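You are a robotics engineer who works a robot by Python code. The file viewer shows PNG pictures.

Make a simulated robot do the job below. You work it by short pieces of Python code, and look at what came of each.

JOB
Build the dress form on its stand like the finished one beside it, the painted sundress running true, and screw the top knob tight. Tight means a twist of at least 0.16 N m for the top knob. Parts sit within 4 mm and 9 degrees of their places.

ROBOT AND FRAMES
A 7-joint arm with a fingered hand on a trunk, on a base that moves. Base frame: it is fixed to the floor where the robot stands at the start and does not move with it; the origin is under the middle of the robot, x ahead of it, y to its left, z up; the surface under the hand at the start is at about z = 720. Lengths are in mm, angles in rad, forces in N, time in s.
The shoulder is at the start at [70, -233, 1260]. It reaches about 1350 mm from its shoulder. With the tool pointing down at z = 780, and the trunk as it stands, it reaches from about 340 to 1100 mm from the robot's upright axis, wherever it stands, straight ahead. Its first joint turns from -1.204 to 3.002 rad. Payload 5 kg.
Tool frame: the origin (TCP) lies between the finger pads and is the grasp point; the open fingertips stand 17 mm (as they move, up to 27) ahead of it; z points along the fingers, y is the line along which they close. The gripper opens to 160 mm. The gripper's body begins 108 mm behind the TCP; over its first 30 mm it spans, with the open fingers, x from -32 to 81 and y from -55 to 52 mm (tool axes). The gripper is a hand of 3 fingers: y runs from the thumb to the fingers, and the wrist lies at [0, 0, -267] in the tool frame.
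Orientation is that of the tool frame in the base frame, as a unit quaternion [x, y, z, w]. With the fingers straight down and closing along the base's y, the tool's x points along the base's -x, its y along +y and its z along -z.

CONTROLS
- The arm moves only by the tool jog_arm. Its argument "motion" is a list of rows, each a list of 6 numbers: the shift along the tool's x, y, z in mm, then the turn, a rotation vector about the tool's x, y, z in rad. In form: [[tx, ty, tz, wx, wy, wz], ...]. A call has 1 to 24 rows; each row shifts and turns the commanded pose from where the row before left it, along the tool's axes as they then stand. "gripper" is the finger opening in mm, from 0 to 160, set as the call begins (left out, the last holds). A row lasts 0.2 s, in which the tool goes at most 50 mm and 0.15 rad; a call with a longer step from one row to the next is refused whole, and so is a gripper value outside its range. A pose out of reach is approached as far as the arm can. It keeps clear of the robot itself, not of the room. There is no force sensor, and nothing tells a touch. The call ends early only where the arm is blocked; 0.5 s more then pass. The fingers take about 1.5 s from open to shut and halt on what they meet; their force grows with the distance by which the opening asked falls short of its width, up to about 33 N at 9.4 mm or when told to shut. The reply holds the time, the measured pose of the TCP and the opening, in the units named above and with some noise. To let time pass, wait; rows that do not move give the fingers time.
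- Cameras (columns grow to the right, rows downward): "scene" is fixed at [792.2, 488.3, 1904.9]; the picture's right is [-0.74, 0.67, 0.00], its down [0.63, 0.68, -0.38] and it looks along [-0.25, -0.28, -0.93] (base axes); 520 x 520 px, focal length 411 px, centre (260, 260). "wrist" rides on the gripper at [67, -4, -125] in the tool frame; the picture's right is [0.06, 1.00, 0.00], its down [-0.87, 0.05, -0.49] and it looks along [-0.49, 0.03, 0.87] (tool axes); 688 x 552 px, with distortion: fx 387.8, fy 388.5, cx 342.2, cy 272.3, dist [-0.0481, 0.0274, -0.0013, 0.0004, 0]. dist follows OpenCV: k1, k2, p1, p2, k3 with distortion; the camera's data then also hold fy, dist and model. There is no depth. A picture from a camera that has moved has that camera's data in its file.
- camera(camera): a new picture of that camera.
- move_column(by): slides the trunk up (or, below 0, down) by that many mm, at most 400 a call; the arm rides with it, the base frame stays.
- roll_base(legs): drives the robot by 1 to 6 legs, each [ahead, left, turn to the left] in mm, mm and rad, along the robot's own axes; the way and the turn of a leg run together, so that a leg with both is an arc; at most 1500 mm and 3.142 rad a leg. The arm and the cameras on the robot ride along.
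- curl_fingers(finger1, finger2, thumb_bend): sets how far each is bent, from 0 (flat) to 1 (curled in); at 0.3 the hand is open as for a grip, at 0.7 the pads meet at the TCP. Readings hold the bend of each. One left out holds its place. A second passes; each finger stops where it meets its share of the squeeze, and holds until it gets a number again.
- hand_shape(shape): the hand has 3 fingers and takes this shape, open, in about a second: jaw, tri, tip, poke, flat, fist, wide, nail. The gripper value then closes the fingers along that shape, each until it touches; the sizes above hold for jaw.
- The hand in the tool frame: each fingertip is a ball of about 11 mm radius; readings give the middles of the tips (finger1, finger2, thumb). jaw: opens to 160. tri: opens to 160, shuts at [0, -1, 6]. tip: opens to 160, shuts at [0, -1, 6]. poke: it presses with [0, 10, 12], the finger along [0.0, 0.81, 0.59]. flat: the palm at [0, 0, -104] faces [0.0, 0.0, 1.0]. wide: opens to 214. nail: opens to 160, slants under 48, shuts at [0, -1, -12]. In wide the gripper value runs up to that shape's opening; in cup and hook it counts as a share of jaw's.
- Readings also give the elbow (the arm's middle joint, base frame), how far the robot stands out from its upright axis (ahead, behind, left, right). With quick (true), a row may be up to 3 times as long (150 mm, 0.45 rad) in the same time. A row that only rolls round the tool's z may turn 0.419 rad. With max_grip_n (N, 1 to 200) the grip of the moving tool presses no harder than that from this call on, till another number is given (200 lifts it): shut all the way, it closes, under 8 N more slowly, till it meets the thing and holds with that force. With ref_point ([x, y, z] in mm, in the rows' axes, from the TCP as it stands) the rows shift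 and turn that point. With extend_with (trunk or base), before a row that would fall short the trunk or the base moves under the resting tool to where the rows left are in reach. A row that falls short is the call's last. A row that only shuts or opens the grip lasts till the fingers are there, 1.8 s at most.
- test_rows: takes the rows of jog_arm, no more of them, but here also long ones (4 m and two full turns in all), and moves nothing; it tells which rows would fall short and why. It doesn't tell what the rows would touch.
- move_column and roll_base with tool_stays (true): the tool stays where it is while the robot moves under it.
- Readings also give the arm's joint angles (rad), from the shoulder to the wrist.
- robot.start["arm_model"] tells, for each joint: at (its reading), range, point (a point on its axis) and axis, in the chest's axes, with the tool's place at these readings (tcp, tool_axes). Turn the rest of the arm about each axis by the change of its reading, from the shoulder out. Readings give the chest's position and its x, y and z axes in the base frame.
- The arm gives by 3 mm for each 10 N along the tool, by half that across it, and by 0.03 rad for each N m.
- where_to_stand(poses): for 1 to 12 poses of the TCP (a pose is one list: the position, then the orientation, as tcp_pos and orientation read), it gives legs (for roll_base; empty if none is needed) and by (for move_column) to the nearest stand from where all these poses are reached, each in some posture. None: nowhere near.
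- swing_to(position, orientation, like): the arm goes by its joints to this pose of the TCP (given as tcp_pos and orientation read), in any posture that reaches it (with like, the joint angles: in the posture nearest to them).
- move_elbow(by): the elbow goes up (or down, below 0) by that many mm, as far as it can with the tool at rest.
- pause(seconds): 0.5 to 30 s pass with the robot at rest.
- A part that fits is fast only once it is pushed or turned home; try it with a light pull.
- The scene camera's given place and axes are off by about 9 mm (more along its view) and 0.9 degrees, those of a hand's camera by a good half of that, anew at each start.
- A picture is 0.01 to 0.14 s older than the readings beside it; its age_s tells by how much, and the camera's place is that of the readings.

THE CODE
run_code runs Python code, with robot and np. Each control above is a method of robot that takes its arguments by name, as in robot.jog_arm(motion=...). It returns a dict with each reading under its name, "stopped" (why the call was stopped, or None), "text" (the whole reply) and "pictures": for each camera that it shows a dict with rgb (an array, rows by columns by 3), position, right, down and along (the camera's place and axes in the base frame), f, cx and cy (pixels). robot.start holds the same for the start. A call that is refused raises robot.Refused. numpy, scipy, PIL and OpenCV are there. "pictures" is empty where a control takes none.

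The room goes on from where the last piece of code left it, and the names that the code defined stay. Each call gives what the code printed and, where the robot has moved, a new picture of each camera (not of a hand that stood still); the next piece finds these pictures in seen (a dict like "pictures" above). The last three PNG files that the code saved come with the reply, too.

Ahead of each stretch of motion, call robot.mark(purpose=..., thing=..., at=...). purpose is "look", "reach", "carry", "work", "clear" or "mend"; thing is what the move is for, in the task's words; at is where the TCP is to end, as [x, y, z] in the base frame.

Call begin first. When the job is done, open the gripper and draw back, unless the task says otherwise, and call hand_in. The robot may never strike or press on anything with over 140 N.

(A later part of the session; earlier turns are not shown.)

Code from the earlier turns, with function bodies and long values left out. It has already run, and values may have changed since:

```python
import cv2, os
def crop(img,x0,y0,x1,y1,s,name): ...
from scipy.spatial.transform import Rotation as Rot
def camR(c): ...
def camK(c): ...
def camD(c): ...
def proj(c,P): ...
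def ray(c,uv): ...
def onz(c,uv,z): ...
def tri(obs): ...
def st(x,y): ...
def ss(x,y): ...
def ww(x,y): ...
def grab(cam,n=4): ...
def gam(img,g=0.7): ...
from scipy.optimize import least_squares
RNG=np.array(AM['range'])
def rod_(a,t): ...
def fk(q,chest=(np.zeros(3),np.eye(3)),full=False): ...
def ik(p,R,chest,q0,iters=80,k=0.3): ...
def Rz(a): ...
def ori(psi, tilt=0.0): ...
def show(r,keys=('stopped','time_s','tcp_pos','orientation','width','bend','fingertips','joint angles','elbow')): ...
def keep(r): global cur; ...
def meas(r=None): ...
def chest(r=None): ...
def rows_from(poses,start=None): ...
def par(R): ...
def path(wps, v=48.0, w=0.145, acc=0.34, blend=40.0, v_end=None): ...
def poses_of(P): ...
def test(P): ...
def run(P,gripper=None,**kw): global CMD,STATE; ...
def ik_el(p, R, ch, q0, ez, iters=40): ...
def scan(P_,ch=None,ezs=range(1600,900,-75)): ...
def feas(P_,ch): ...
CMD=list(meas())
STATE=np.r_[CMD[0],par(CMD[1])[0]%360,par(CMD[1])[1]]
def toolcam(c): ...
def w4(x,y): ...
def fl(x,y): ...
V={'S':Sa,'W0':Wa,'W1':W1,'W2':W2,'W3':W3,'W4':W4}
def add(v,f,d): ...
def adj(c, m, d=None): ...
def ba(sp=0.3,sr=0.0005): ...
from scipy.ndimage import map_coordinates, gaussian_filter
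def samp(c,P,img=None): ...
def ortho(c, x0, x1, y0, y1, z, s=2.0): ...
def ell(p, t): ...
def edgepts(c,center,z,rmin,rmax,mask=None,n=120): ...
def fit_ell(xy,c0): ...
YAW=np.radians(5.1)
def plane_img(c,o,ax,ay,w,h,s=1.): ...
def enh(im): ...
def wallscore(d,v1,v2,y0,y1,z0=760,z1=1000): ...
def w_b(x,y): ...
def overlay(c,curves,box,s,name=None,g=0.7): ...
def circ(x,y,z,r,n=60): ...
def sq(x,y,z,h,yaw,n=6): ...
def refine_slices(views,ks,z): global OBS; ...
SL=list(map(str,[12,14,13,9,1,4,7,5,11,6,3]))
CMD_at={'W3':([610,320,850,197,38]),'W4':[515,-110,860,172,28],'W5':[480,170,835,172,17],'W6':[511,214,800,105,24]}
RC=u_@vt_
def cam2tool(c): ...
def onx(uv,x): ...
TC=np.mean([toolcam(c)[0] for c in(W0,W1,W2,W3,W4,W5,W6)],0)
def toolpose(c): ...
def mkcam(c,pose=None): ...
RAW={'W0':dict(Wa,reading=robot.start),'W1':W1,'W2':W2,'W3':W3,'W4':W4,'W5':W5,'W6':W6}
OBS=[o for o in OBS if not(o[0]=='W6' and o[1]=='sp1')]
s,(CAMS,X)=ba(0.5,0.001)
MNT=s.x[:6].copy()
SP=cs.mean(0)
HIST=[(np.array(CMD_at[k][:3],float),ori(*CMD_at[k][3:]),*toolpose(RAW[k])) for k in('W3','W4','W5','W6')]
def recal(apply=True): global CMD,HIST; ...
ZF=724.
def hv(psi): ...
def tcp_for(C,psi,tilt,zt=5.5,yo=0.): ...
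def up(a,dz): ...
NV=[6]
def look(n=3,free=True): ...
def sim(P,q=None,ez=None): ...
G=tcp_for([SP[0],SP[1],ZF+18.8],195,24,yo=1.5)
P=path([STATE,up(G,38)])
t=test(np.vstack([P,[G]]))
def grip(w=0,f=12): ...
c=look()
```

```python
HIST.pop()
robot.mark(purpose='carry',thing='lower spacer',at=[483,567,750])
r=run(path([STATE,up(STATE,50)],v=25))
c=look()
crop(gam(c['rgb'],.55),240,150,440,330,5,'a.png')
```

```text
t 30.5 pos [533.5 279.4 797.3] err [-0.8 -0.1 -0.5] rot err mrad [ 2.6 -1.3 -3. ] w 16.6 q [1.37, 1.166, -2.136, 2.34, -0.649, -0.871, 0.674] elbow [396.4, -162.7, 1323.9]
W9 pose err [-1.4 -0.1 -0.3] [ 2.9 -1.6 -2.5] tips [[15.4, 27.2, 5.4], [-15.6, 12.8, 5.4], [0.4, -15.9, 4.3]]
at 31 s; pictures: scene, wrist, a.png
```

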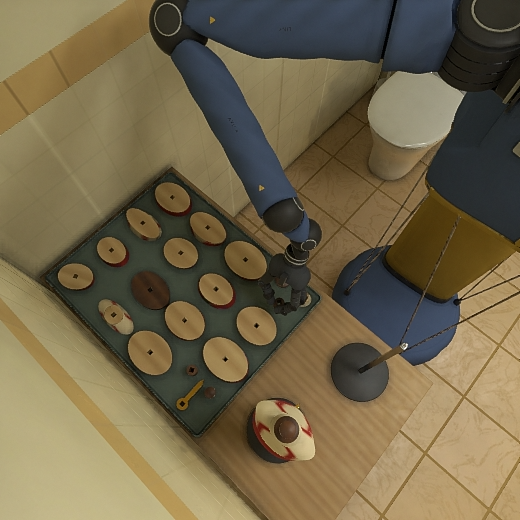

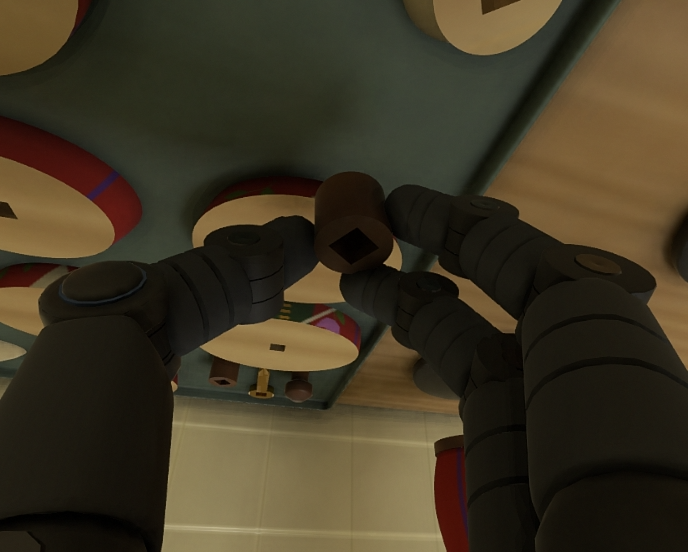

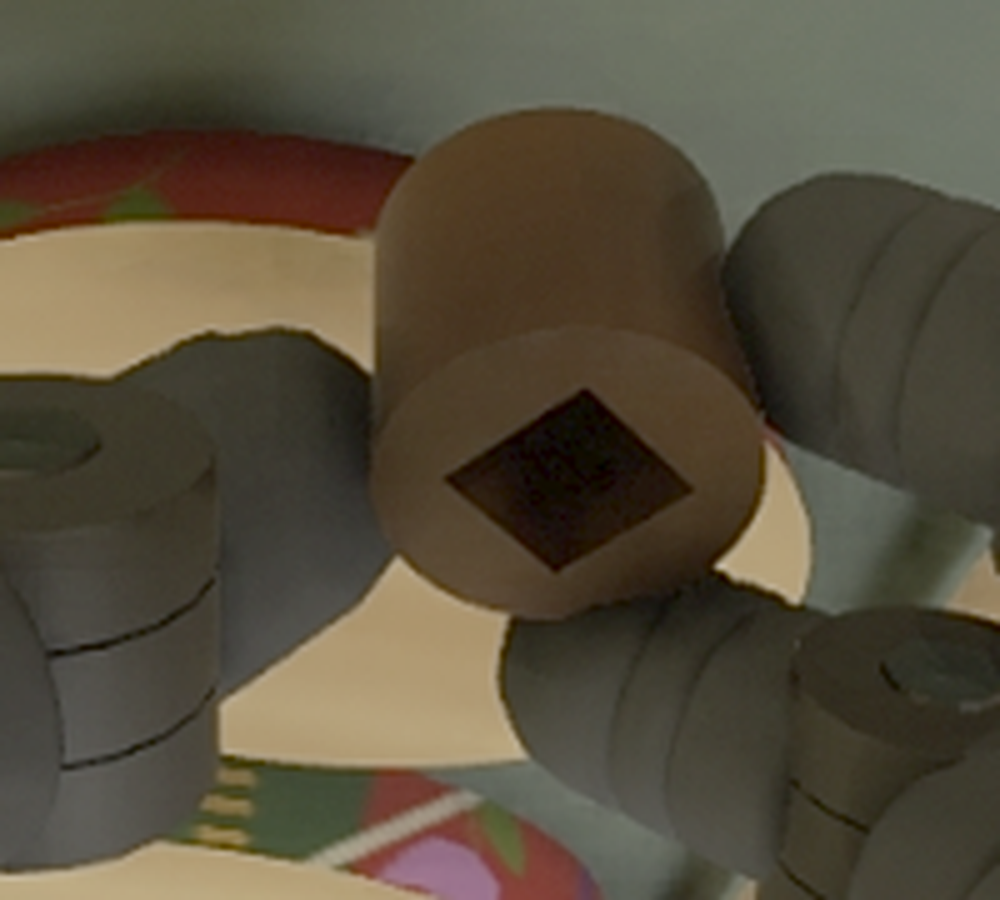

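```python
def toolcam_of(c):
    q=dict(c);q.update(position=TC,right=RC[0],down=RC[1],along=RC[2]);return adj(q,MNT)
def fingermask(c,tips,grow=1.5):
    ct=toolcam_of(c);m=np.zeros((552,688),np.uint8)
    for t in tips:
        t=np.array(t,float);sg=np.sign(t[1]) if abs(t[1])>1 else 1;a=abs(t[1])
        dip=np.array([t[0],sg*np.interp(a,[10,31,60,91],[31,46,66,83]),np.interp(a,[10,31,60,91],[-14,-19,-19,-22])]);pip=np.array([t[0],sg*np.interp(a,[10,31,91],[50,57,66]),-61.]);bs=np.array([t[0],sg*42,-105.])
        for A,B,r0,r1 in((t,dip,11,13),(dip,pip,15,17),(pip,bs,19,19)):
            for f in np.linspace(0,1,12):
                P=A*(1-f)+B*f;z=(P-ct['position'])@ct['along']
                if z<22:continue
                u=proj(ct,P)[0];rr=(r0*(1-f)+r1*f+grow)*388/z*1.05
                if np.all(np.abs(u)<3000):cv2.circle(m,(int(u[0]),int(u[1])),int(rr),1,-1)
    return m
def m_ell(a,b,z,n=160,t0=0,t1=2*np.pi):
    t=np.linspace(t0,t1,n,endpoint=False);return np.c_[b*np.cos(t),a*np.sin(t),np.full(n,z)],np.c_[-b*np.sin(t),a*np.cos(t),np.zeros(n)]
def m_sq(h,z=0,n=12):
    P=[];T=[]
    for k in range(4):
        R=Rz(k*np.pi/2);P+= [R@[h,y,z] for y in np.linspace(-.75*h,.75*h,n)];T+=[R@[0,1,0]]*n
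    return np.array(P),np.array(T)
def m_cat(*ms): return np.vstack([m[0] for m in ms]),np.vstack([m[1] for m in ms])
def edges_at(c,P,T,rad,mask=None,thr=3.):
    img=c.get('_f')
    if img is None: img=c['_f']=gaussian_filter(255*(c['rgb']/255.)**.8,(.6,.6,0))
    uv=proj(c,P);tn=proj(c,P+T/np.linalg.norm(T,axis=1)[:,None]*.2)-uv;tn/=np.linalg.norm(tn,axis=1)[:,None];nn=np.c_[tn[:,1],-tn[:,0]]
    o=np.arange(-rad,rad+.01,.25);S=uv[:,None]+o[None,:,None]*nn[:,None]
    I=sum(np.stack([map_coordinates(img[...,k],[S[...,1]+d*tn[:,1:2],S[...,0]+d*tn[:,:1]],order=1,mode='nearest') for k in range(3)],-1) for d in(-1,0,1))/3
    g=np.linalg.norm(I[:,4:]-I[:,:-4],axis=-1);oo=o[2:-2];j=np.argmax(g*(1-.4*(oo/rad)**2),1);i=np.arange(len(P))
    w=np.clip(g-.6*g[i,j][:,None],0,None)*(np.abs(oo[None]-oo[j][:,None])<=1.5);d=(w*oo).sum(1)/(w.sum(1)+1e-9)
    H,Wd=img.shape[:2];ok=(g[i,j]>thr)&(uv[:,0]>4)&(uv[:,0]<Wd-5)&(uv[:,1]>4)&(uv[:,1]<H-5)&(j>0)&(j<len(oo)-1)
    if mask is not None: ok&=mask[np.clip(uv[:,1].astype(int),0,H-1),np.clip(uv[:,0].astype(int),0,Wd-1)]==0
    return uv+d[:,None]*nn,nn,ok
def fitpose(c,model,p,R,rads=(8,5,3,2),mask=None,prior=None,thr=3.,verbose=True):
    # model(p,R,c) gives points and tangents in the thing's frame; prior: sd of (x,y,z,rx,ry,rz) about the start pose
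    p0,R0=p.copy(),R.copy();x=np.zeros(6);pr=np.array(prior if prior is not None else [50,50,50,1,1,1.])
    for rad in rads:
        P,T=model(p,R,c);E,N,ok=edges_at(c,P@R.T+p,T@R.T,rad,mask,thr);P,E,N=P[ok],E[ok],N[ok]
        def res(x):
            d=((proj(c,P@(Rot.from_rotvec(x[3:]).as_matrix()@R0).T+p0+x[:3])-E)*N).sum(1);sc=max(.3,rad/5)
            return np.r_[np.sign(d)*np.sqrt(np.log1p((d/sc)**2)),x/pr]
        s=least_squares(res,x,x_scale=[1,1,1,.02,.02,.02]);x=s.x;p=p0+x[:3];R=Rot.from_rotvec(x[3:]).as_matrix()@R0
    d=((proj(c,P@R.T+p)-E)*N).sum(1)
    if verbose:print('fit n',len(P),'med %.2f'%np.median(np.abs(d)),'inl %.2f'%np.mean(np.abs(d)<.7),'sd',np.sqrt(np.diag(np.linalg.inv(s.jac.T@s.jac)))*[1,1,1,57.3,57.3,57.3])
    return p,R,P@R.T+p
HH=6.2
def mod_cyl(r,h,rb=None,hole=True):
    rb=rb or r
    def f(p,R,c):
        e=R.T@(c['position']-p);az=np.arctan2(e[1],e[0]);ms=[m_ell(r,r,0,70),m_ell(rb,rb,-h,30,az-1.2,az+1.2)]
        if hole:ms.append(m_sq(HH))
        da=np.arccos(r/np.hypot(e[0],e[1]))
        for a in(az-da,az+da): z=np.linspace(-h*.9,-h*.1,10);ms.append((np.c_[np.full(10,r*np.cos(a)),np.full(10,r*np.sin(a)),z],np.tile([0,0,1.],(10,1))))
        return m_cat(*ms)
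    return f
def descr(R): return 'tilt x,y (deg) '+str(np.degrees(R[:2,2]).round(1))+' yaw %.1f'%np.degrees(np.arctan2(R[1,0]-R[0,1],R[0,0]+R[1,1]))
cs=onz(c,[np.array([240+x/5-.5,150+y/5-.5]) for x,y in((586,387),(693,490),(556,573),(445,480))],SP[2]+47)
d=cs[1]-cs[0];p0=cs.mean(0);R0=Rz(np.arctan2(d[1],d[0])%(np.pi/2))
mk=fingermask(c,cur['fingertips'],0)
p,R,pts=fitpose(c,mod_cyl(14,26.2),p0,R0,rads=(10,8,5,3,2,2),mask=None,thr=2)
print(p,descr(R));overlay(c,[(pts,(0,255,0))],(240,150,440,330),5,'a.png',.55)
tp,tR=c['tool'];INH=(tR.T@(p-tp),tR.T@R);print('in tool',INH[0],INH[1][:,2].round(3).tolist())
```

```text
fit n 165 med 0.24 inl 0.96 sd [0.1 0.  0.1 0.1 0.1 0.7]
[526.3 284.9 798.6] tilt x,y (deg) [-7.6  1.2] yaw 57.6
in tool [ 4.1  7.  -3. ] [-0.294, 0.056, -0.954]
at 31 s; pictures: a.png
```

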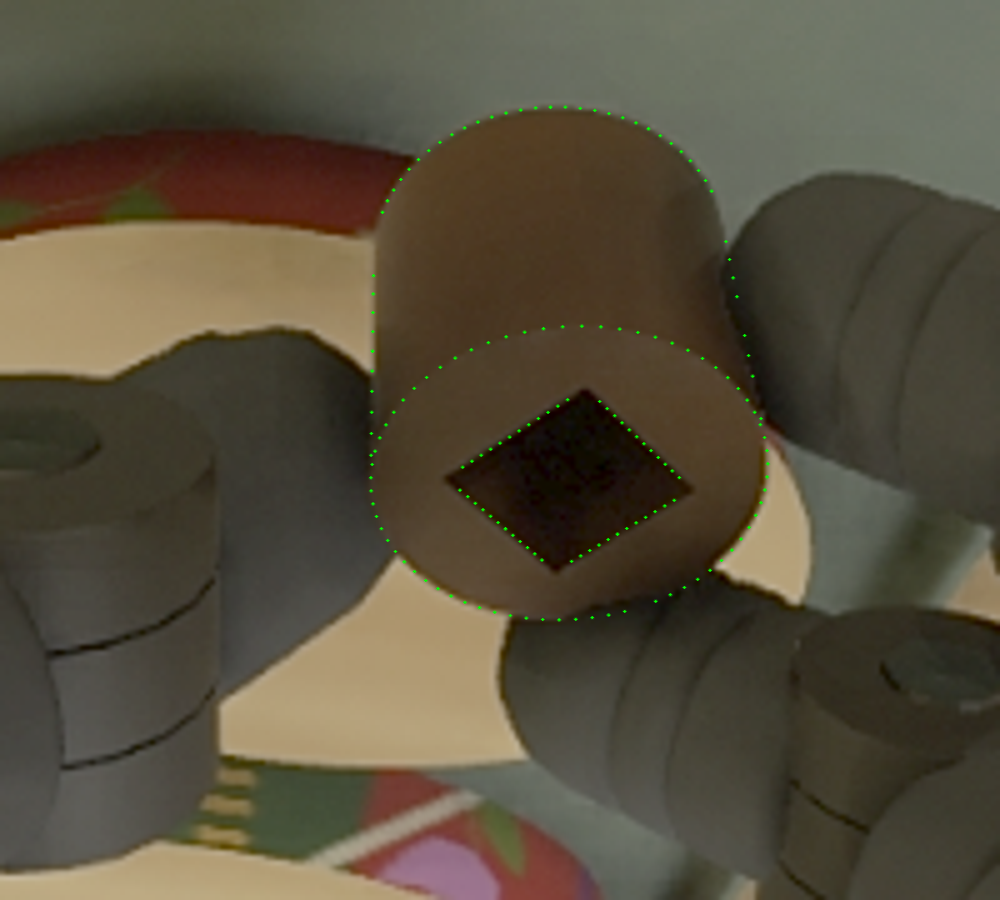

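```python
def ori6(a):
    R=ori(a[3],a[4]);return Rot.from_rotvec(hv(a[3])*np.radians(a[5])).as_matrix()@R if len(a)>5 else R
def six(a): a=np.array(a,float);return a if len(a)==6 else np.r_[a,0.]
def par6(p,R,psi0):
    s=least_squares(lambda x:Rot.from_matrix(ori6(np.r_[p,x])@R.T).as_rotvec(),[psi0,10,0],xtol=1e-12,ftol=1e-12);return np.r_[p,s.x]
def poses_of(P): return [(np.array(a[:3]),ori6(a)) for a in P]
_path5=path
def path(wps,**k): 
    W=np.array([six(w) for w in wps]);return _path6(W,**k)
def _path6(W,v=48.,w=0.143,acc=0.34,blend=40.,v_end=None):
    kk=np.radians(1)*v/w
    def ln(d): return np.maximum(np.linalg.norm(d[...,:3],axis=-1),np.linalg.norm(d[...,3:],axis=-1)*kk)
    pts=[W[0]]
    for i in range(1,len(W)):
        if i<len(W)-1:
            a,b=W[i-1]-W[i],W[i+1]-W[i];bl=blend[i-1] if np.ndim(blend) else blend
            A=W[i]+a*min(.5 if i>1 else .9,bl/max(ln(a),1e-6));B=W[i]+b*min(.5 if i<len(W)-2 else .9,bl/max(ln(b),1e-6))
            for t in np.linspace(0,1,15): pts.append((1-t)**2*A+2*t*(1-t)*W[i]+t*t*B)
        else: pts.append(W[i])
    pts=np.array(pts);s=np.r_[0,np.cumsum(ln(np.diff(pts,axis=0))+1e-9)];L=s[-1];n=1
    while True:
        k=np.arange(n);sp=np.minimum(1,np.minimum((k+1)*acc,(n-k)*(v_end or acc)))*v
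        if sp.sum()>=L:break
        n+=1
    ss_=np.cumsum(sp)*L/sp.sum()
    return np.stack([np.interp(ss_,s,pts[:,j]) for j in range(6)],1)
def sim(P,q=None,ez=None):
    q=np.array(cur['joint angles']) if q is None else q;ez=ez or cur['elbow'][2]
    for a in P[::max(1,len(P)//6)].tolist()+[P[-1].tolist()]:
        q,e,E=ik_el(np.array(a[:3]),ori6(a),chest(),q,ez);print(np.array(a),np.round(q,2).tolist(),E,'m %.2f'%np.min(np.minimum(q-RNG[:,0],RNG[:,1]-q)))
STATE=six(STATE)
ROD=np.array([483.2,566.9,1114.5]);RYAW=1.0
def place_pose(inh,ztop,yaw,psi0,xy=None):
    # hand pose that puts the held thing's top centre on the rod's axis at ztop, upright, with this heading
    R=Rz(np.radians(yaw))@inh[1].T;xy=ROD[:2] if xy is None else xy
    return par6(np.r_[xy,ztop]-R@inh[0],R,psi0)
H=place_pose(INH,ROD[2]+26+22,RYAW+180,317);print(H)
P=path([STATE,[600,330,1000,255,20,0],[560,450,H[2]+20,300,17,H[5]],H],blend=120);print(len(P));print(test(P)['text']);sim(P,ez=1400)
print(P[:,:4])
```

```text
[ 484.3  575.3 1160.5  318.1   17.1   -3.2]
18
every row is in reach
fingertips at the last pose, as now bent (base frame): [[475.0, 547.0, 1152.0], [463.0, 576.0, 1161.0], [493.0, 588.0, 1156.0]]
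[537.2 281.8 806.9 197.7  23.8   0. ] [1.71, 1.02, -2.57, 2.34, -0.46, -0.81, 0.7] [ 463.1 -124.1 1400. ] m -0.00
[560.4 299.6 878.  218.8  22.4   0. ] [1.72, 1.17, -2.3, 2.36, -0.71, -0.53, 0.38] [ 399.7 -174.4 1400. ] m 0.16
[584.7 320.9 958.2 242.4  20.8  -0.1] [1.69, 1.21, -1.97, 2.32, -0.96, -0.21, 0.07] [ 387.9 -182.2 1400. ] m 0.19
[ 588.   361.5 1045.1  266.1   19.3   -0.9] [1.62, 1.13, -1.65, 2.28, -1.21, 0.08, -0.19] [ 427.7 -154.  1400. ] m 0.24
[ 566.   426.6 1134.   289.7   17.8   -2.4] [1.58, 0.93, -1.36, 2.24, -1.48, 0.31, -0.41] [ 506.1  -80.2 1400. ] m -0.01
[ 508.4  535.1 1166.2  312.2   17.1   -3.2] [1.57, 0.65, -1.26, 2.22, -1.59, 0.39, -0.53] [ 593.3   53.6 1400. ] m -0.13
[ 484.3  575.3 1160.5  318.1   17.1   -3.2] [1.57, 0.55, -1.28, 2.22, -1.58, 0.39, -0.54] [ 613.5  103.  1400. ] m -0.12
[[ 537.2  281.8  806.9  197.7]
 [ 543.1  286.3  824.9  203. ]
 [ 551.7  292.9  851.5  210.9]
 [ 560.4  299.6  878.   218.8]
 [ 569.   306.2  904.6  226.7]
 [ 577.6  312.8  931.1  234.6]
 [ 584.7  320.9  958.2  242.4]
 [ 588.8  331.7  986.2  250.3]
 [ 589.9  345.2 1015.2  258.2]
 [ 588.   361.5 1045.1  266.1]
 [ 583.1  380.6 1076.   273.9]
 [ 576.   401.7 1107.2  281.8]
 [ 566.   426.6 1134.   289.7]
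 [ 551.4  457.4 1153.9  297.5]
 [ 531.4  495.1 1165.1  305.4]
 [ 508.4  535.1 1166.2  312.2]
 [ 492.3  561.9 1162.6  316.2]
 [ 484.3  575.3 1160.5  318.1]]
at 31 s; pictures: scene, wrist
```

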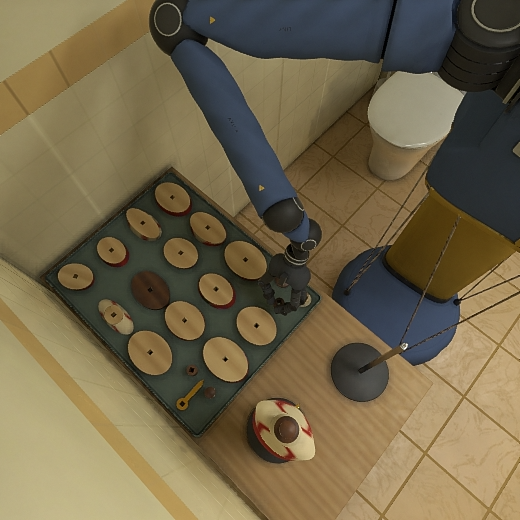

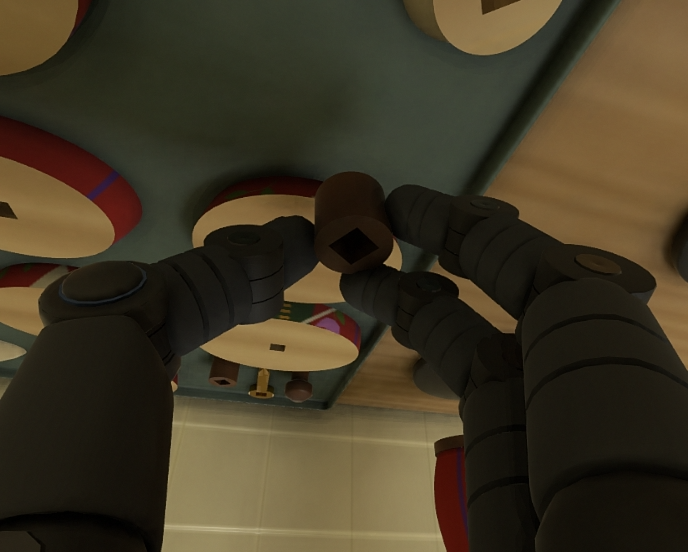

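```python
r=run(P)
c=look();tp,tR=c['tool']
p,R,pts=fitpose(c,mod_cyl(14,26.2),tp+tR@INH[0],tR@INH[1],rads=(8,5,3,2,2),thr=2)
print(p,descr(R));INH=(tR.T@(p-tp),tR.T@R);print('in tool',INH[0],INH[1][:,2].round(3).tolist())
def rodcurves():
    return [(circ(*ROD,2.7,16),(0,255,255)),(sq(ROD[0],ROD[1],ROD[2]-18,5.6,np.radians(RYAW)),(255,0,0)),(sq(ROD[0],ROD[1],ROD[2]-60,5.6,np.radians(RYAW)),(255,0,0))]
overlay(c,[(pts,(0,255,0))]+rodcurves(),(260,40,440,290),5,'a.png',.7)
```

```text
t 34.6 pos [ 484.5  575.9 1160.6] err [0.2 0.6 0.1] rot err mrad [-1.6  3.4 -1.1] w 16.2 q [1.979, 0.581, -1.784, 2.257, -1.126, 0.475, -0.494] elbow [571.4, 93.2, 1578.8]
W10 pose err [-0.5  0.8  0.7] [ 0.1  3.6 -1.5] tips [[15.4, 27.2, 5.4], [-14.7, 12.5, 6.1], [0.4, -15.9, 4.3]]
fit n 161 med 0.13 inl 0.95 sd [0.1 0.1 0.1 0.1 0.1 0.6]
[ 483.   567.7 1163.3] tilt x,y (deg) [ 0.9 -0.9] yaw -178.9
in tool [ 4.3  6.8 -3.1] [-0.276, 0.06, -0.959]
at 35 s; pictures: scene, wrist, a.png
```

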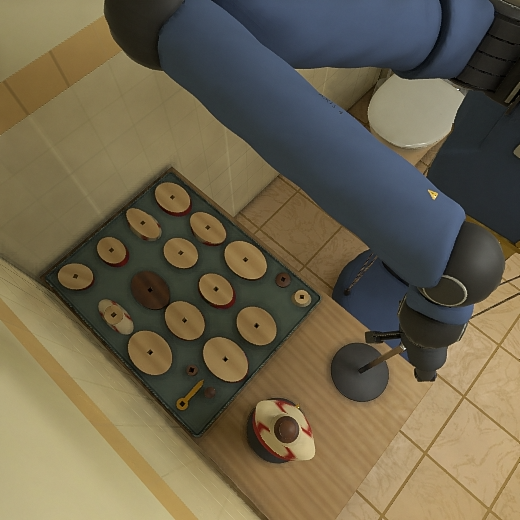

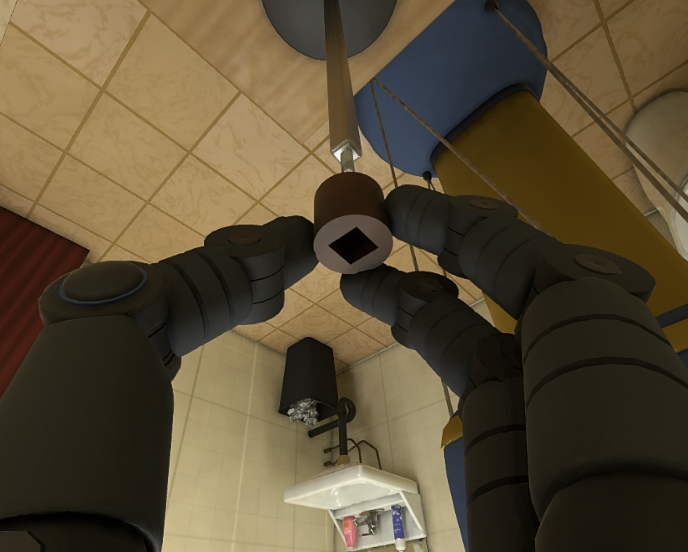

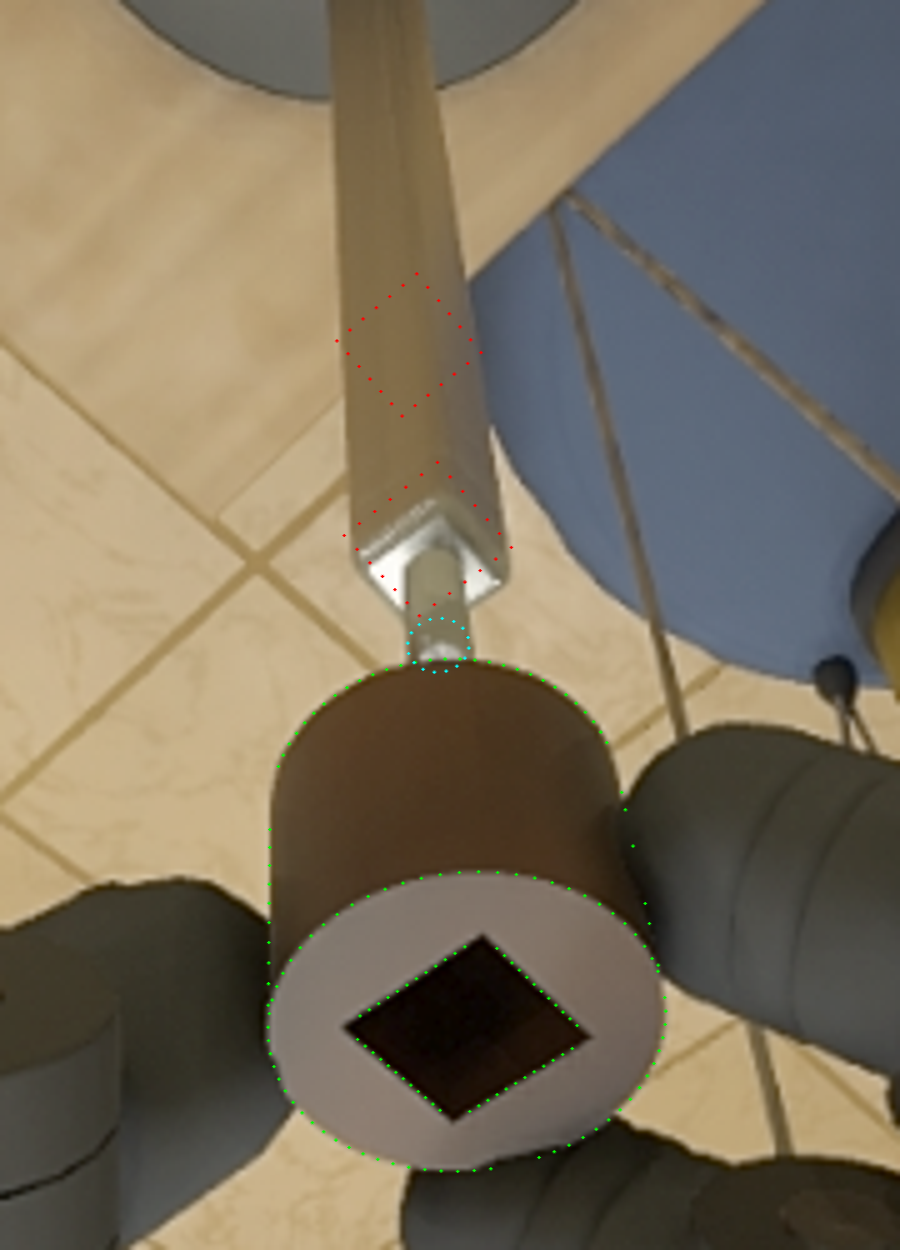

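```python
for k in('W7','W9','W10'):V[k]=mkcam(RAW[k])
OBS=[o for o in OBS if o[0] not in('W7','W9','W10') and o[1]!='sh']
def cr(x0,y0,s_): return lambda x,y:np.array([x0+(x+.5)/s_-.5,y0+(y+.5)/s_-.5])
add('W10',cr(260,40,5),{'tip':(441,668),'sh':(433,570)})
add('W1',cr(590,95,12),{'sh':(577,432)});add('W2',cr(430,100,12),{'sh':(506,427)})
def holecen(c,P,R=None,h=HH):
    p,R,pts=fitpose(c,lambda p,R,c:m_sq(h),np.array(P,float),Rz(YAW) if R is None else R,rads=(4,2,2),prior=[5,5,.01,1e-4,1e-4,.2],verbose=False);return p,R
for v in('W7','W9'):
    cc=adj(V[v],MNT)
    for k in(['12','14'] if v=='W7' else['14']):
        p,_=holecen(cc,X[k]);print(v,k,p-X[k]);OBS.append((v,k,proj(cc,p)[0]))
for v,k,uv in (('W7','sp1b',cr(260,80,5)(412,483)),('W6','sp1b',proj(CAMS['W6'],SP)[0])): OBS.append((v,k,uv))
s,(CAMS,X)=ba(0.5,0.001);print('cost',s.cost,s.x[:3],s.x[3:6]*1000,X['tip'],X['sh'],X['sp1b'],np.mean([X[k][2] for k in SL]))
print('sd',np.sqrt(np.diag(np.linalg.inv(s.jac.T@s.jac)))[:6]*[1,1,1,1000,1000,1000])
print(s.x[12:12+6*(len(V)-1)].reshape(-1,6)*[1,1,1,1000,1000,1000])
for v,k,uv in OBS:
    if k in('tip','sh','sp1b'):print(v,k,proj(CAMS[v],X[k])[0]-uv)
crop(gam(c['rgb']),320,130,375,180,18,'a.png')
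```

```text
W7 12 [0.  0.1 0. ]
W7 14 [0.3 0.1 0. ]
W9 14 [-2.3 -0.3 -0. ]
cost 29.901170681048832 [2.3 3.5 0.2] [-0.6  8.5 -2.5] [ 482.2  567.  1113.8] [ 482.3  567.1 1098. ] [535.6 281.8 749.1] 742.7319889653877
sd [0.4 1.2 1.  1.6 1.5 1.5]
[[-0.2 -0.4 -0.1 -0.3  0.7 -0. ]
 [ 0.   0.4  0.5  0.4 -0.9  0.8]
 [ 0.4  0.2 -0.1  0.8 -0.3  0.5]
 [-0.4 -0.1 -0.2 -0.1  0.3 -0.6]
 [ 0.7 -0.1  0.4 -0.1 -0.4 -0.1]
 [-0.7  0.3 -0.2 -0.1  0.2 -0.8]
 [-0.3 -0.3 -0.2  0.5 -0.  -0.1]
 [ 0.1  0.  -0.2 -0.   0.3  0.2]
 [ 0.2  0.1  0.5  0.1 -0.6  0.1]
 [ 0.1 -0.1 -0.2 -0.  -0.1  0. ]]
S tip [0.4 0. ]
W1 tip [0.1 0. ]
W2 tip [ 0.2 -0. ]
W10 tip [ 0.2 -0.5]
W10 sh [-0.2  0.4]
W1 sh [-0.1 -0.1]
W2 sh [-0.4  0.1]
W7 sp1b [-0.1  0.1]
W6 sp1b [-0.  -0.1]
at 35 s; pictures: a.png
```

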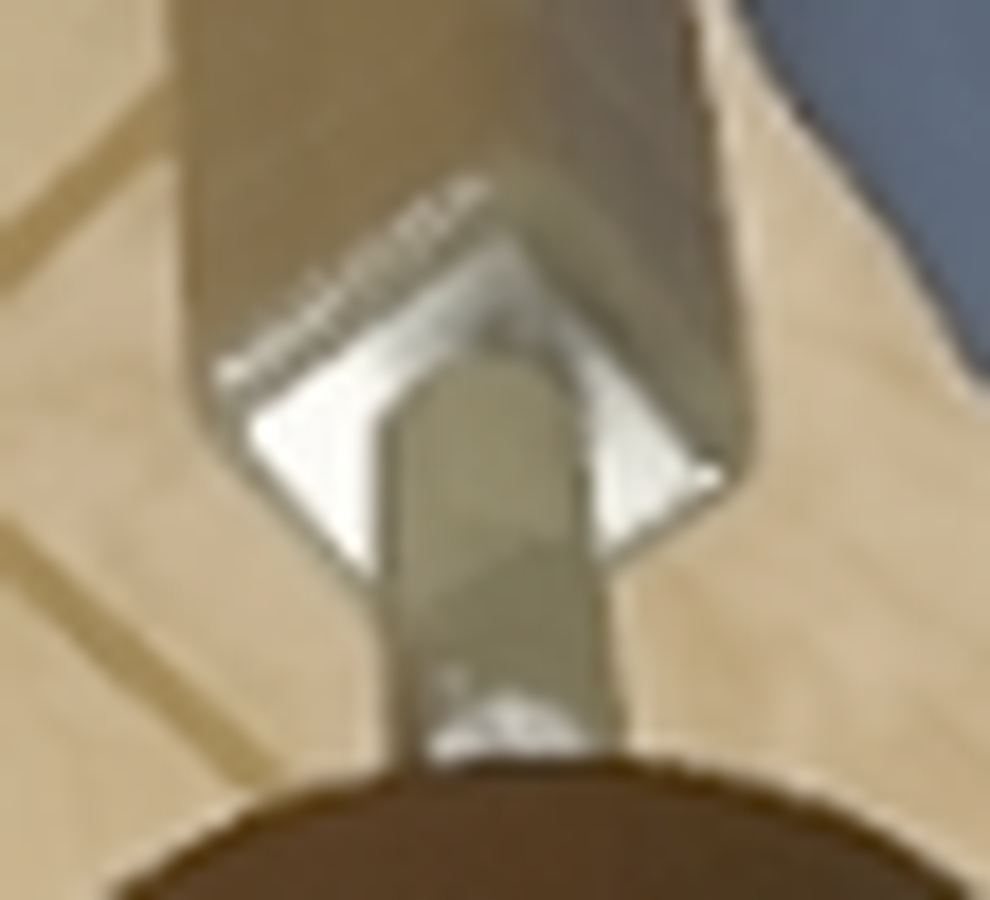

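```python
MNT=s.x[:6].copy();ROD=np.r_[(X['tip'][:2]+X['sh'][:2])/2,X['tip'][2]];ZSH=X['sh'][2]
def recam(c):
    q=adj(mkcam(RAW[c['name']]),MNT);q['tool']=c['tool'];q['name']=c['name'];return q
c=recam(c);tp,tR=c['tool']
f=cr(320,130,18);cs=onz(c,[f(243,425),f(505,235),f(725,470)],ZSH);print(cs,cs[[0,2]].mean(0))
for a,b,o in((0,1,0),(1,2,0),(0,2,45)): d=cs[b]-cs[a];print((np.degrees(np.arctan2(d[1],d[0]))+o+45)%90-45,np.linalg.norm(d))
for v,f,pts in(('W2',cr(430,100,12),[(432,305),(628,322),(385,530)]),('W1',cr(590,95,12),[(528,305),(725,318),(435,530)])):
    cs=onz(CAMS[v],[f(*a) for a in pts],ZSH)
    for a,b in((0,1),(0,2)): d=cs[b]-cs[a];print(v,(np.degrees(np.arctan2(d[1],d[0]))+45)%90-45,np.linalg.norm(d))
p,R,pts=fitpose(c,mod_cyl(14,26.2),tp+tR@INH[0],tR@INH[1],rads=(8,5,3,2,2),thr=2)
print(p,descr(R),'bottom',p-26.2*R[:,2]);INH=(tR.T@(p-tp),tR.T@R);print('in tool',INH[0],INH[1][:,2].round(3).tolist())
# heading of the model from its pointer
Pt,_=tri([(CAMS['W0'],cr(340,230,4)(319,110)),(CAMS['W1'],cr(340,200,4)(259,74)),(CAMS['S'],ss(394,730))]);print(Pt,np.degrees(np.arctan2(520.5-Pt[1],752-Pt[0])))
```

```text
[[ 486.2  571.7 1098. ]
 [ 486.1  563.2 1098. ]
 [ 477.2  562.8 1098. ]] [ 481.7  567.3 1098. ]
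-0.6297248244263471 8.512307332862065
2.513957382424991 8.958294145750871
-0.44212444298679543 12.691499253358005
W2 -0.12771637187131546 9.248048877724333
W2 0.09184963047364647 10.090265724758442
W1 0.7147432892454049 9.44638955175949
W1 0.007157576401880306 9.989953488201238
fit n 161 med 0.13 inl 0.95 sd [0.1 0.1 0.1 0.1 0.1 0.6]
[ 483.3  567.3 1162.1] tilt x,y (deg) [ 0.9 -0.9] yaw -178.9 bottom [ 482.9  567.7 1135.9]
in tool [ 5.2  6.9 -2.1] [-0.275, 0.06, -0.96]
[672.9 514.9 758.9] 4.050523031011721
at 35 s; pictures: none, as the robot has not moved
```

```python
ROD[:2]=[482.1,567.1];RYAW=0.2
def bias(c,f=1.): 
    return np.r_[f*(CMD[0]-c['tool'][0]),0,0,0]
B=bias(c,.8);B[2]=0
A1=place_pose(INH,ROD[2]+26+4,RYAW+180,STATE[3])+B;A2=up(A1,-36);print(A1)
r=run(np.vstack([path([STATE,A1],v=12,acc=.5,v_end=.7),path([A1,A2],v=6,acc=1)]))
c=look(free=False);tp,tR=c['tool']
p,R,pts=fitpose(c,mod_cyl(14,26.2),tp+tR@INH[0],tR@INH[1],rads=(8,5,3,2,2),thr=2)
print(p,descr(R));inh=(tR.T@(p-tp),tR.T@R);print('in tool',inh[0],inh[1][:,2].round(3).tolist())
overlay(c,[(pts,(0,255,0))]+rodcurves()[:1],(260,100,440,320),5,'a.png',.7)
```

```text
[ 483.1  575.2 1142.8  317.    16.    -3.5]
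t 37.0 pos [ 482.5  576.9 1106.9] err [-0.6  1.7  0.1] rot err mrad [3.  2.7 0.3] w 15.3 q [1.916, 0.56, -1.831, 2.264, -1.11, 0.367, -0.487] elbow [588.2, 103.5, 1551.8]
W11 pose err [-1.   1.2  0.8] [ 2.2  1.5 -0.3] tips [[15.4, 27.2, 5.4], [-14.4, 13.9, 6.3], [0.5, -16.5, 5.1]]
fit n 162 med 0.15 inl 0.93 sd [0.1 0.1 0.1 0.1 0.1 0.6]
[ 481.6  568.  1108.5] tilt x,y (deg) [-0.4  1.6] yaw -179.6
in tool [ 5.   6.6 -2. ] [-0.301, 0.045, -0.953]
at 37 s; pictures: scene, wrist, a.png
```

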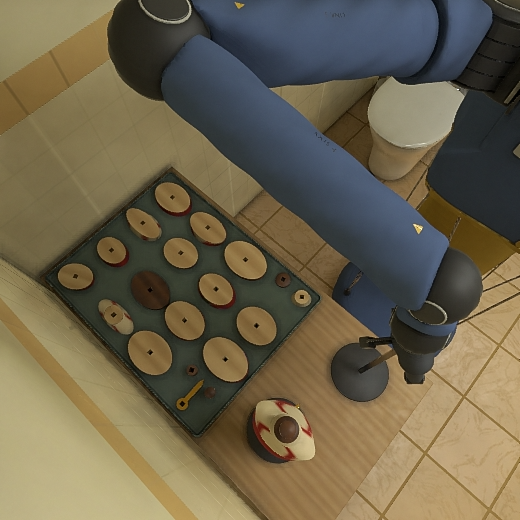

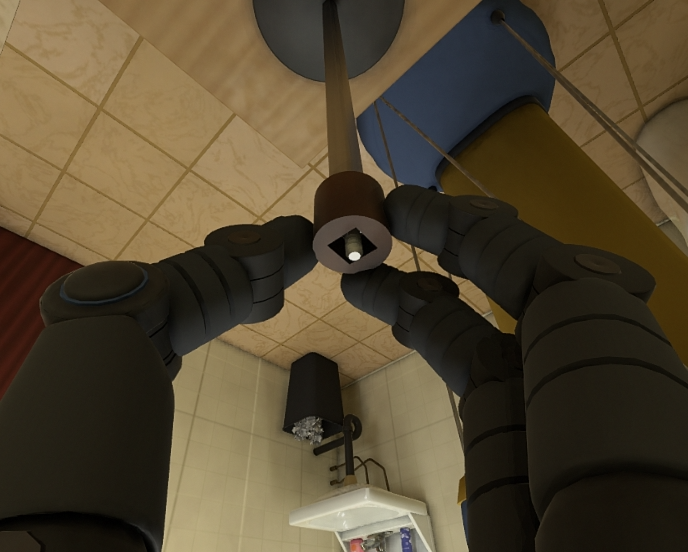

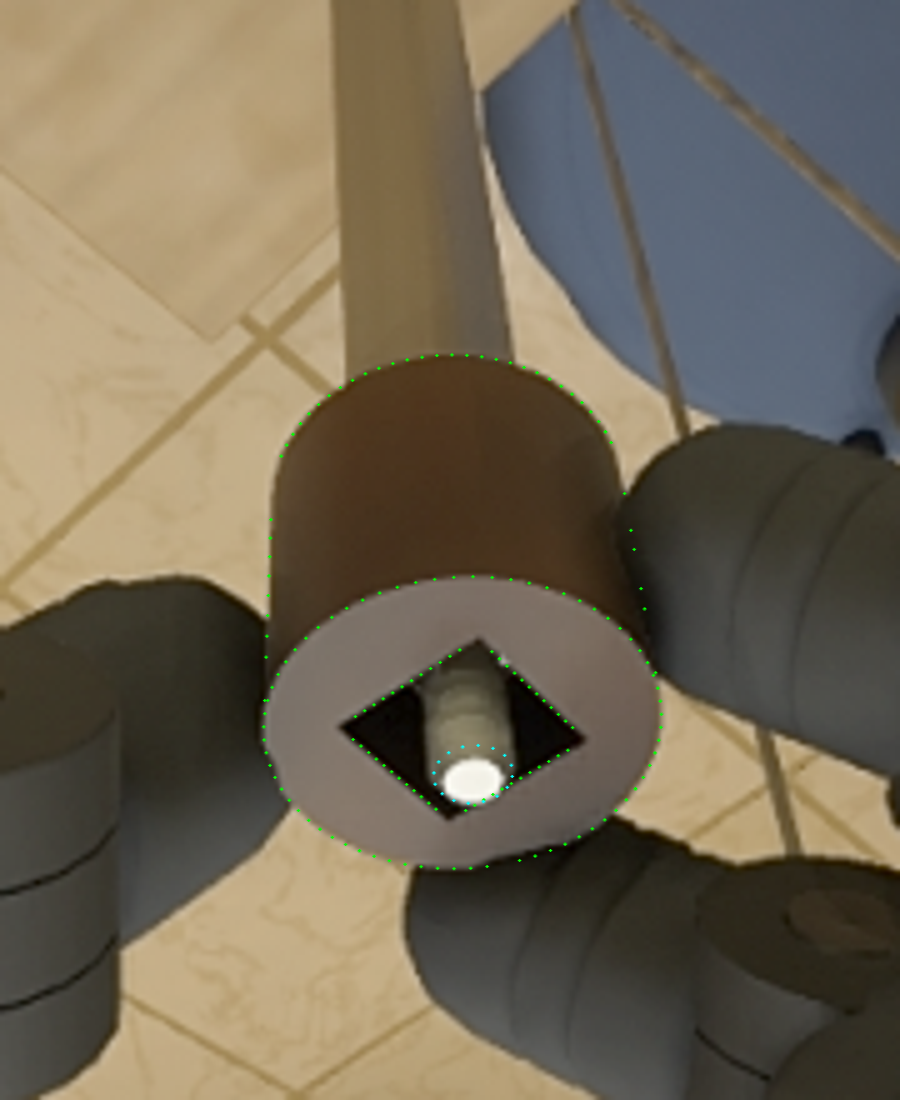

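```python
INH=inh
r=keep(robot.curl_fingers(finger2=0.58));print(r['fingertips'],r['bend'],r['width'])
t1,t2,t3=map(np.array,r['fingertips']);ax=(t1-t3)/np.linalg.norm(t1-t3)
piv=INH[0]-INH[1][:,2]*7.5
def pivoted(inh,ax,piv,deg):
    Rr=Rot.from_rotvec(ax*np.radians(deg)).as_matrix();return (piv+Rr@(inh[0]-piv),Rr@inh[1])
I2=pivoted(INH,ax,piv,11.5)
if I2[1][0,2]>INH[1][0,2]:I2=pivoted(INH,ax,piv,-11.5);sg=-1
else: sg=1
print(I2[0],I2[1][:,2].round(3).tolist())
B=np.r_[0.5,-0.8,0,0,0,0]
P=np.array([place_pose(pivoted(INH,ax,piv,sg*11.5*f),1107-62*g,RYAW+180,STATE[3])+B for f,g in zip([.08,.25,.47,.7,.9,1],[.15,.35,.55,.73,.9,1])]);print(P)
print(test(P)['text'])
r=run(P)
c=look(free=False);tp,tR=c['tool']
p,R,pts=fitpose(c,mod_cyl(14,26.2,hole=False),tp+tR@I2[0],tR@I2[1],rads=(8,5,3,2,2),thr=2,prior=[9,9,9,.3,.3,.001])
print(p,descr(R));inh=(tR.T@(p-tp),tR.T@R);print('in tool',inh[0],inh[1][:,2].round(3).tolist())
overlay(c,[(pts,(0,255,0))]+rodcurves()[:1],(200,100,520,552),2,'a.png',.7)
```

```text
[[15.4, 27.2, 5.4], [-15.4, 23.2, 5.1], [0.5, -16.5, 5.1]] [0.62, 0.64, 0.67] 30.3
[ 3.7  7.  -1.4] [-0.475, 0.103, -0.874]
[[ 483.3  574.7 1097.1  316.9   18.4   -2.8]
 [ 483.4  574.6 1084.7  317.2   20.3   -3.4]
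 [ 483.7  574.5 1072.5  317.5   22.7   -4.2]
 [ 484.   574.4 1061.4  317.8   25.2   -5. ]
 [ 484.2  574.2 1051.   318.2   27.4   -5.6]
 [ 484.3  574.2 1044.8  318.4   28.5   -5.9]]
every row is in reach
fingertips at the last pose, as now bent (base frame): [[473.0, 546.0, 1035.0], [457.0, 568.0, 1050.0], [492.0, 587.0, 1039.0]]
t 39.4 pos [ 484.1  574.9 1045.8] err [-0.2  0.7  1. ] rot err mrad [ 5.8 -1.9 -3.8] w 30.3 q [1.761, 0.635, -1.878, 2.173, -1.005, 0.414, -0.651] elbow [585.9, 70.6, 1473.4]
W12 pose err [-0.1  0.3  1.7] [ 4.7 -0.6 -4.3] tips [[15.4, 27.2, 5.4], [-14.7, 24.0, 5.5], [0.5, -16.5, 5.1]]
fit n 109 med 0.11 inl 0.89 sd [0.1 0.1 0.1 0.1 0.1 0.1]
[ 482.3  566.5 1046.8] tilt x,y (deg) [ 2.2 -2.3] yaw 179.9
in tool [ 3.6  7.2 -1.5] [-0.428, 0.103, -0.898]
at 39 s; pictures: scene, wrist, a.png
```

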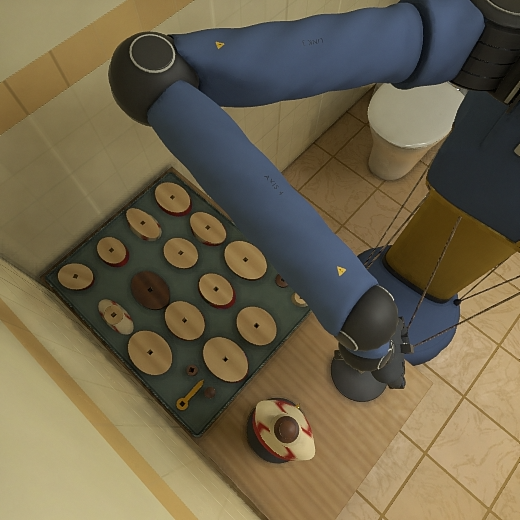

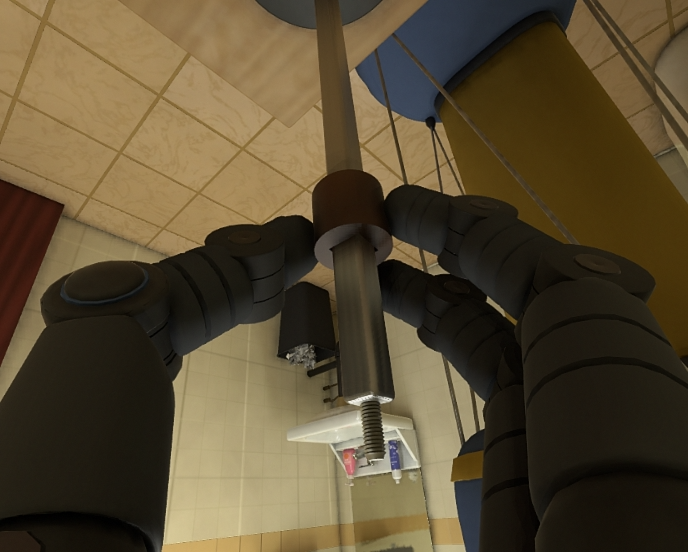

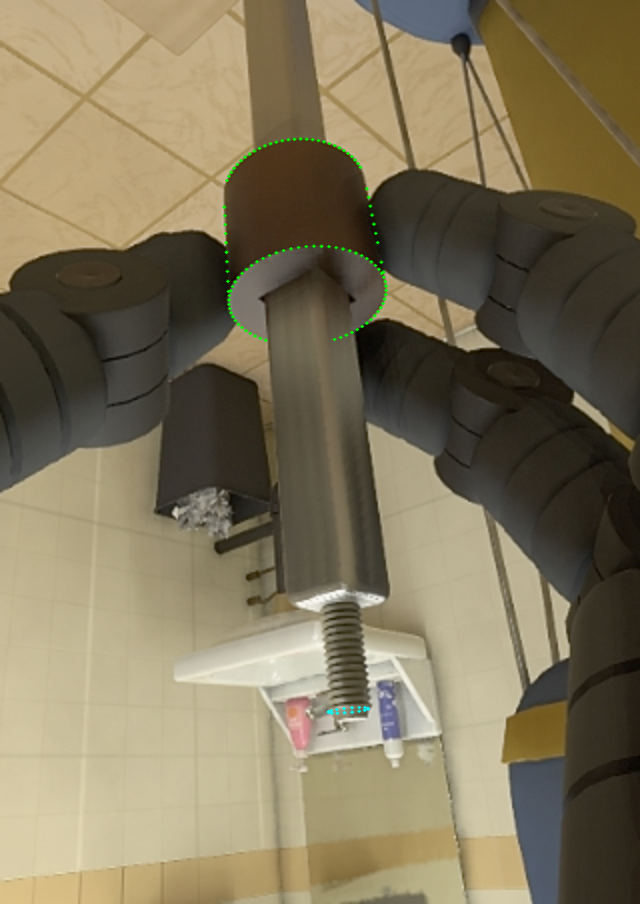

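```python
D=STATE.copy();D[2]=758.5
P=path([STATE,D],v=30,acc=.3,v_end=.2);print(len(P),test(P)['text'])
r=run(P)
c=look(free=False);tp,tR=c['tool']
p,R,pts=fitpose(c,mod_cyl(14,26.2,hole=False),tp+tR@inh[0],tR@inh[1],rads=(8,5,3,2,2),thr=2,prior=[9,9,9,.3,.3,.001])
print(p,descr(R));inh=(tR.T@(p-tp),tR.T@R);print('in tool',inh[0],inh[1][:,2].round(3).tolist())
overlay(c,[(pts,(0,255,0)),(circ(ROD[0],ROD[1],732,79,120),(255,0,0))],(100,0,600,400),2,'a.png',.7)
```

```text
13 every row is in reach
fingertips at the last pose, as now bent (base frame): [[473.0, 546.0, 749.0], [457.0, 567.0, 764.0], [493.0, 587.0, 753.0]]
t 42.5 pos [484.4 574.1 762.9] err [ 0.1 -0.1  4.4] rot err mrad [-5.7  0.6 -1. ] w 30.7 q [1.414, 0.527, -2.073, 1.895, -0.846, 0.152, -0.932] elbow [605.7, 119.0, 1300.4]
W13 pose err [0.3 0.4 4.9] [-4.9 -0.5 -1.2] tips [[15.4, 27.2, 5.4], [-14.9, 26.8, 4.7], [0.5, -16.5, 5.1]]
fit n 98 med 0.13 inl 0.93 sd [0.1 0.1 0.1 0.1 0.1 0.1]
[482.6 566.6 765.1] tilt x,y (deg) [ 0.1 -0.2] yaw -179.9
in tool [ 2.9  7.4 -2.6] [-0.468, 0.108, -0.877]
at 42 s; pictures: scene, wrist, a.png
```

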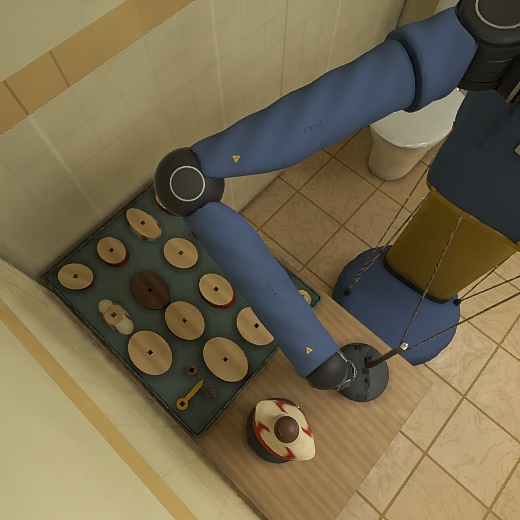

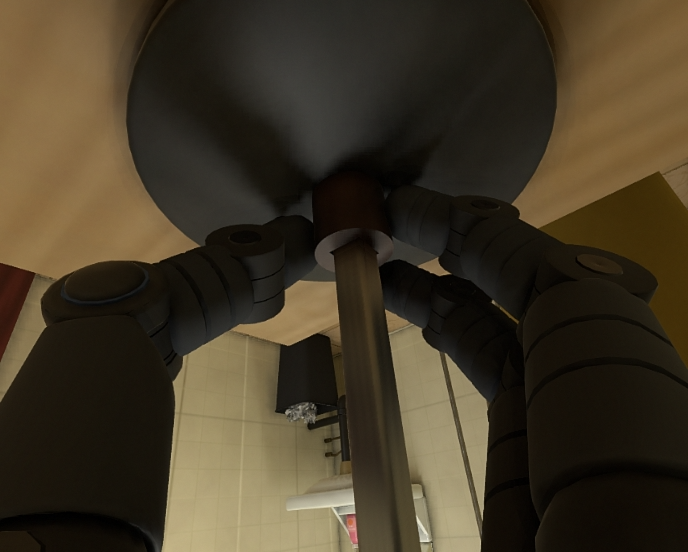

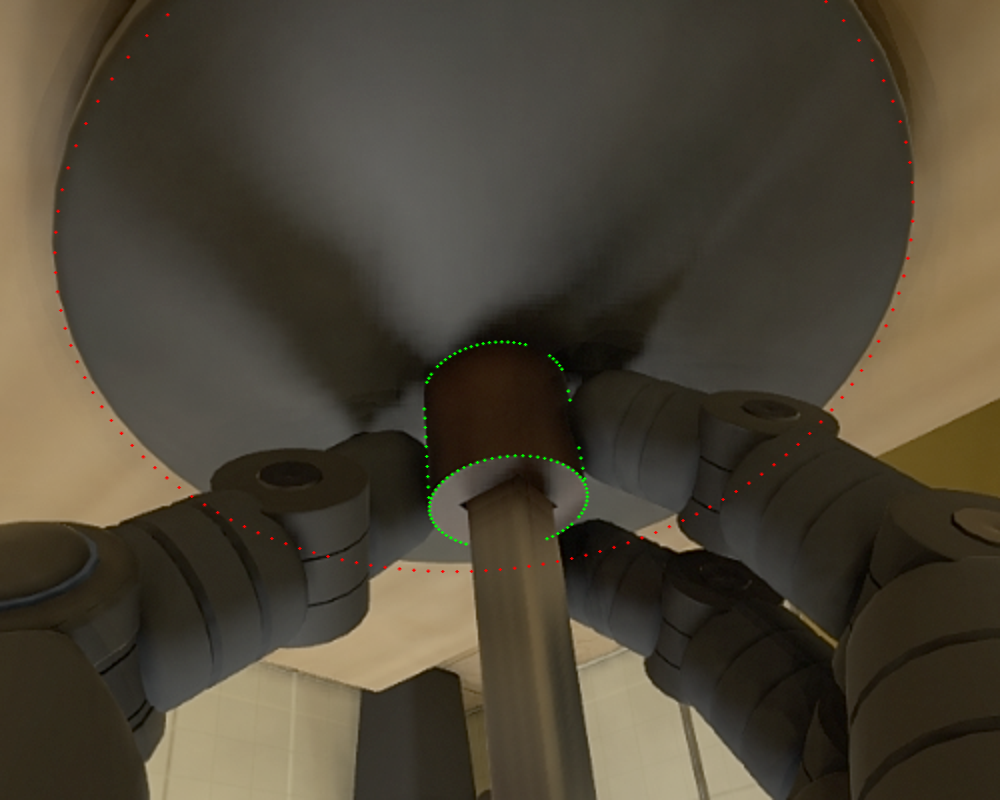

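```python
print(cur['text'])
robot.mark(purpose='clear',thing='lower spacer',at=STATE[:3].round().tolist())
r=grip(50,12)
c=look(free=False);print(cur['tcp_pos'],cur['chest position'])
best=None
p,R,pts=fitpose(c,mod_cyl(14,26.2,hole=False),np.r_[ROD[:2],757.],np.eye(3),rads=(14,8,5,3,2,2),thr=2,prior=[2,2,9,.01,.01,.001])
print(p,descr(R))
overlay(c,[(pts,(0,255,0)),(circ(ROD[0],ROD[1],730,79,120),(255,0,0))],(100,0,600,400),2,'a.png',.55)
```

```text
time_s: 42.5
tcp_pos: [484.4, 574.1, 762.9]
orientation: [0.9, -0.357, -0.247, -0.038]
width: 30.7
shape: fingers
bend: [0.62, 0.62, 0.67]
fingertips: [[15.4, 27.2, 5.4], [-14.9, 26.8, 4.7], [0.5, -16.5, 5.1]]
joint angles: [1.414, 0.527, -2.073, 1.895, -0.846, 0.152, -0.932]
elbow: [605.7, 119.0, 1300.4]
joints allow a turn about the tool's z of: [4.014, -2.094]
trunk travel left (down, up): [-785.0, 155.0]
robot x, y, heading: [-21.8, 518.1, 0.156]
stands out: [702.0, 280.0, 280.0, 584.0]
chest position: [-16.2, 515.5, 1396.5]
chest axes: [[0.9888, 0.149, -0.0036], [-0.149, 0.9888, 0.003], [0.004, -0.0025, 1.0]]
t 44.0 w 57.3 tips [[15.1, 45.0, 7.6], [-14.7, 36.2, 5.8], [0.1, -39.0, 5.5]] bend [0.52, 0.57, 0.56] None
W14 pose err [ 1.  -0.1  1.8] [ 0.8 -4.7 -1.4] tips [[15.1, 45.0, 7.6], [-14.7, 36.2, 5.8], [0.1, -39.0, 5.5]]
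[485.6, 574.0, 760.4] [-15.4, 515.7, 1395.1]
fit n 77 med 0.26 inl 0.75 sd [0.1 0.1 0.1 0.3 0.4 0.1]
[482.8 566.9 757.8] tilt x,y (deg) [ 0.1 -0. ] yaw -0.0
at 44 s; pictures: scene, wrist, a.png
```

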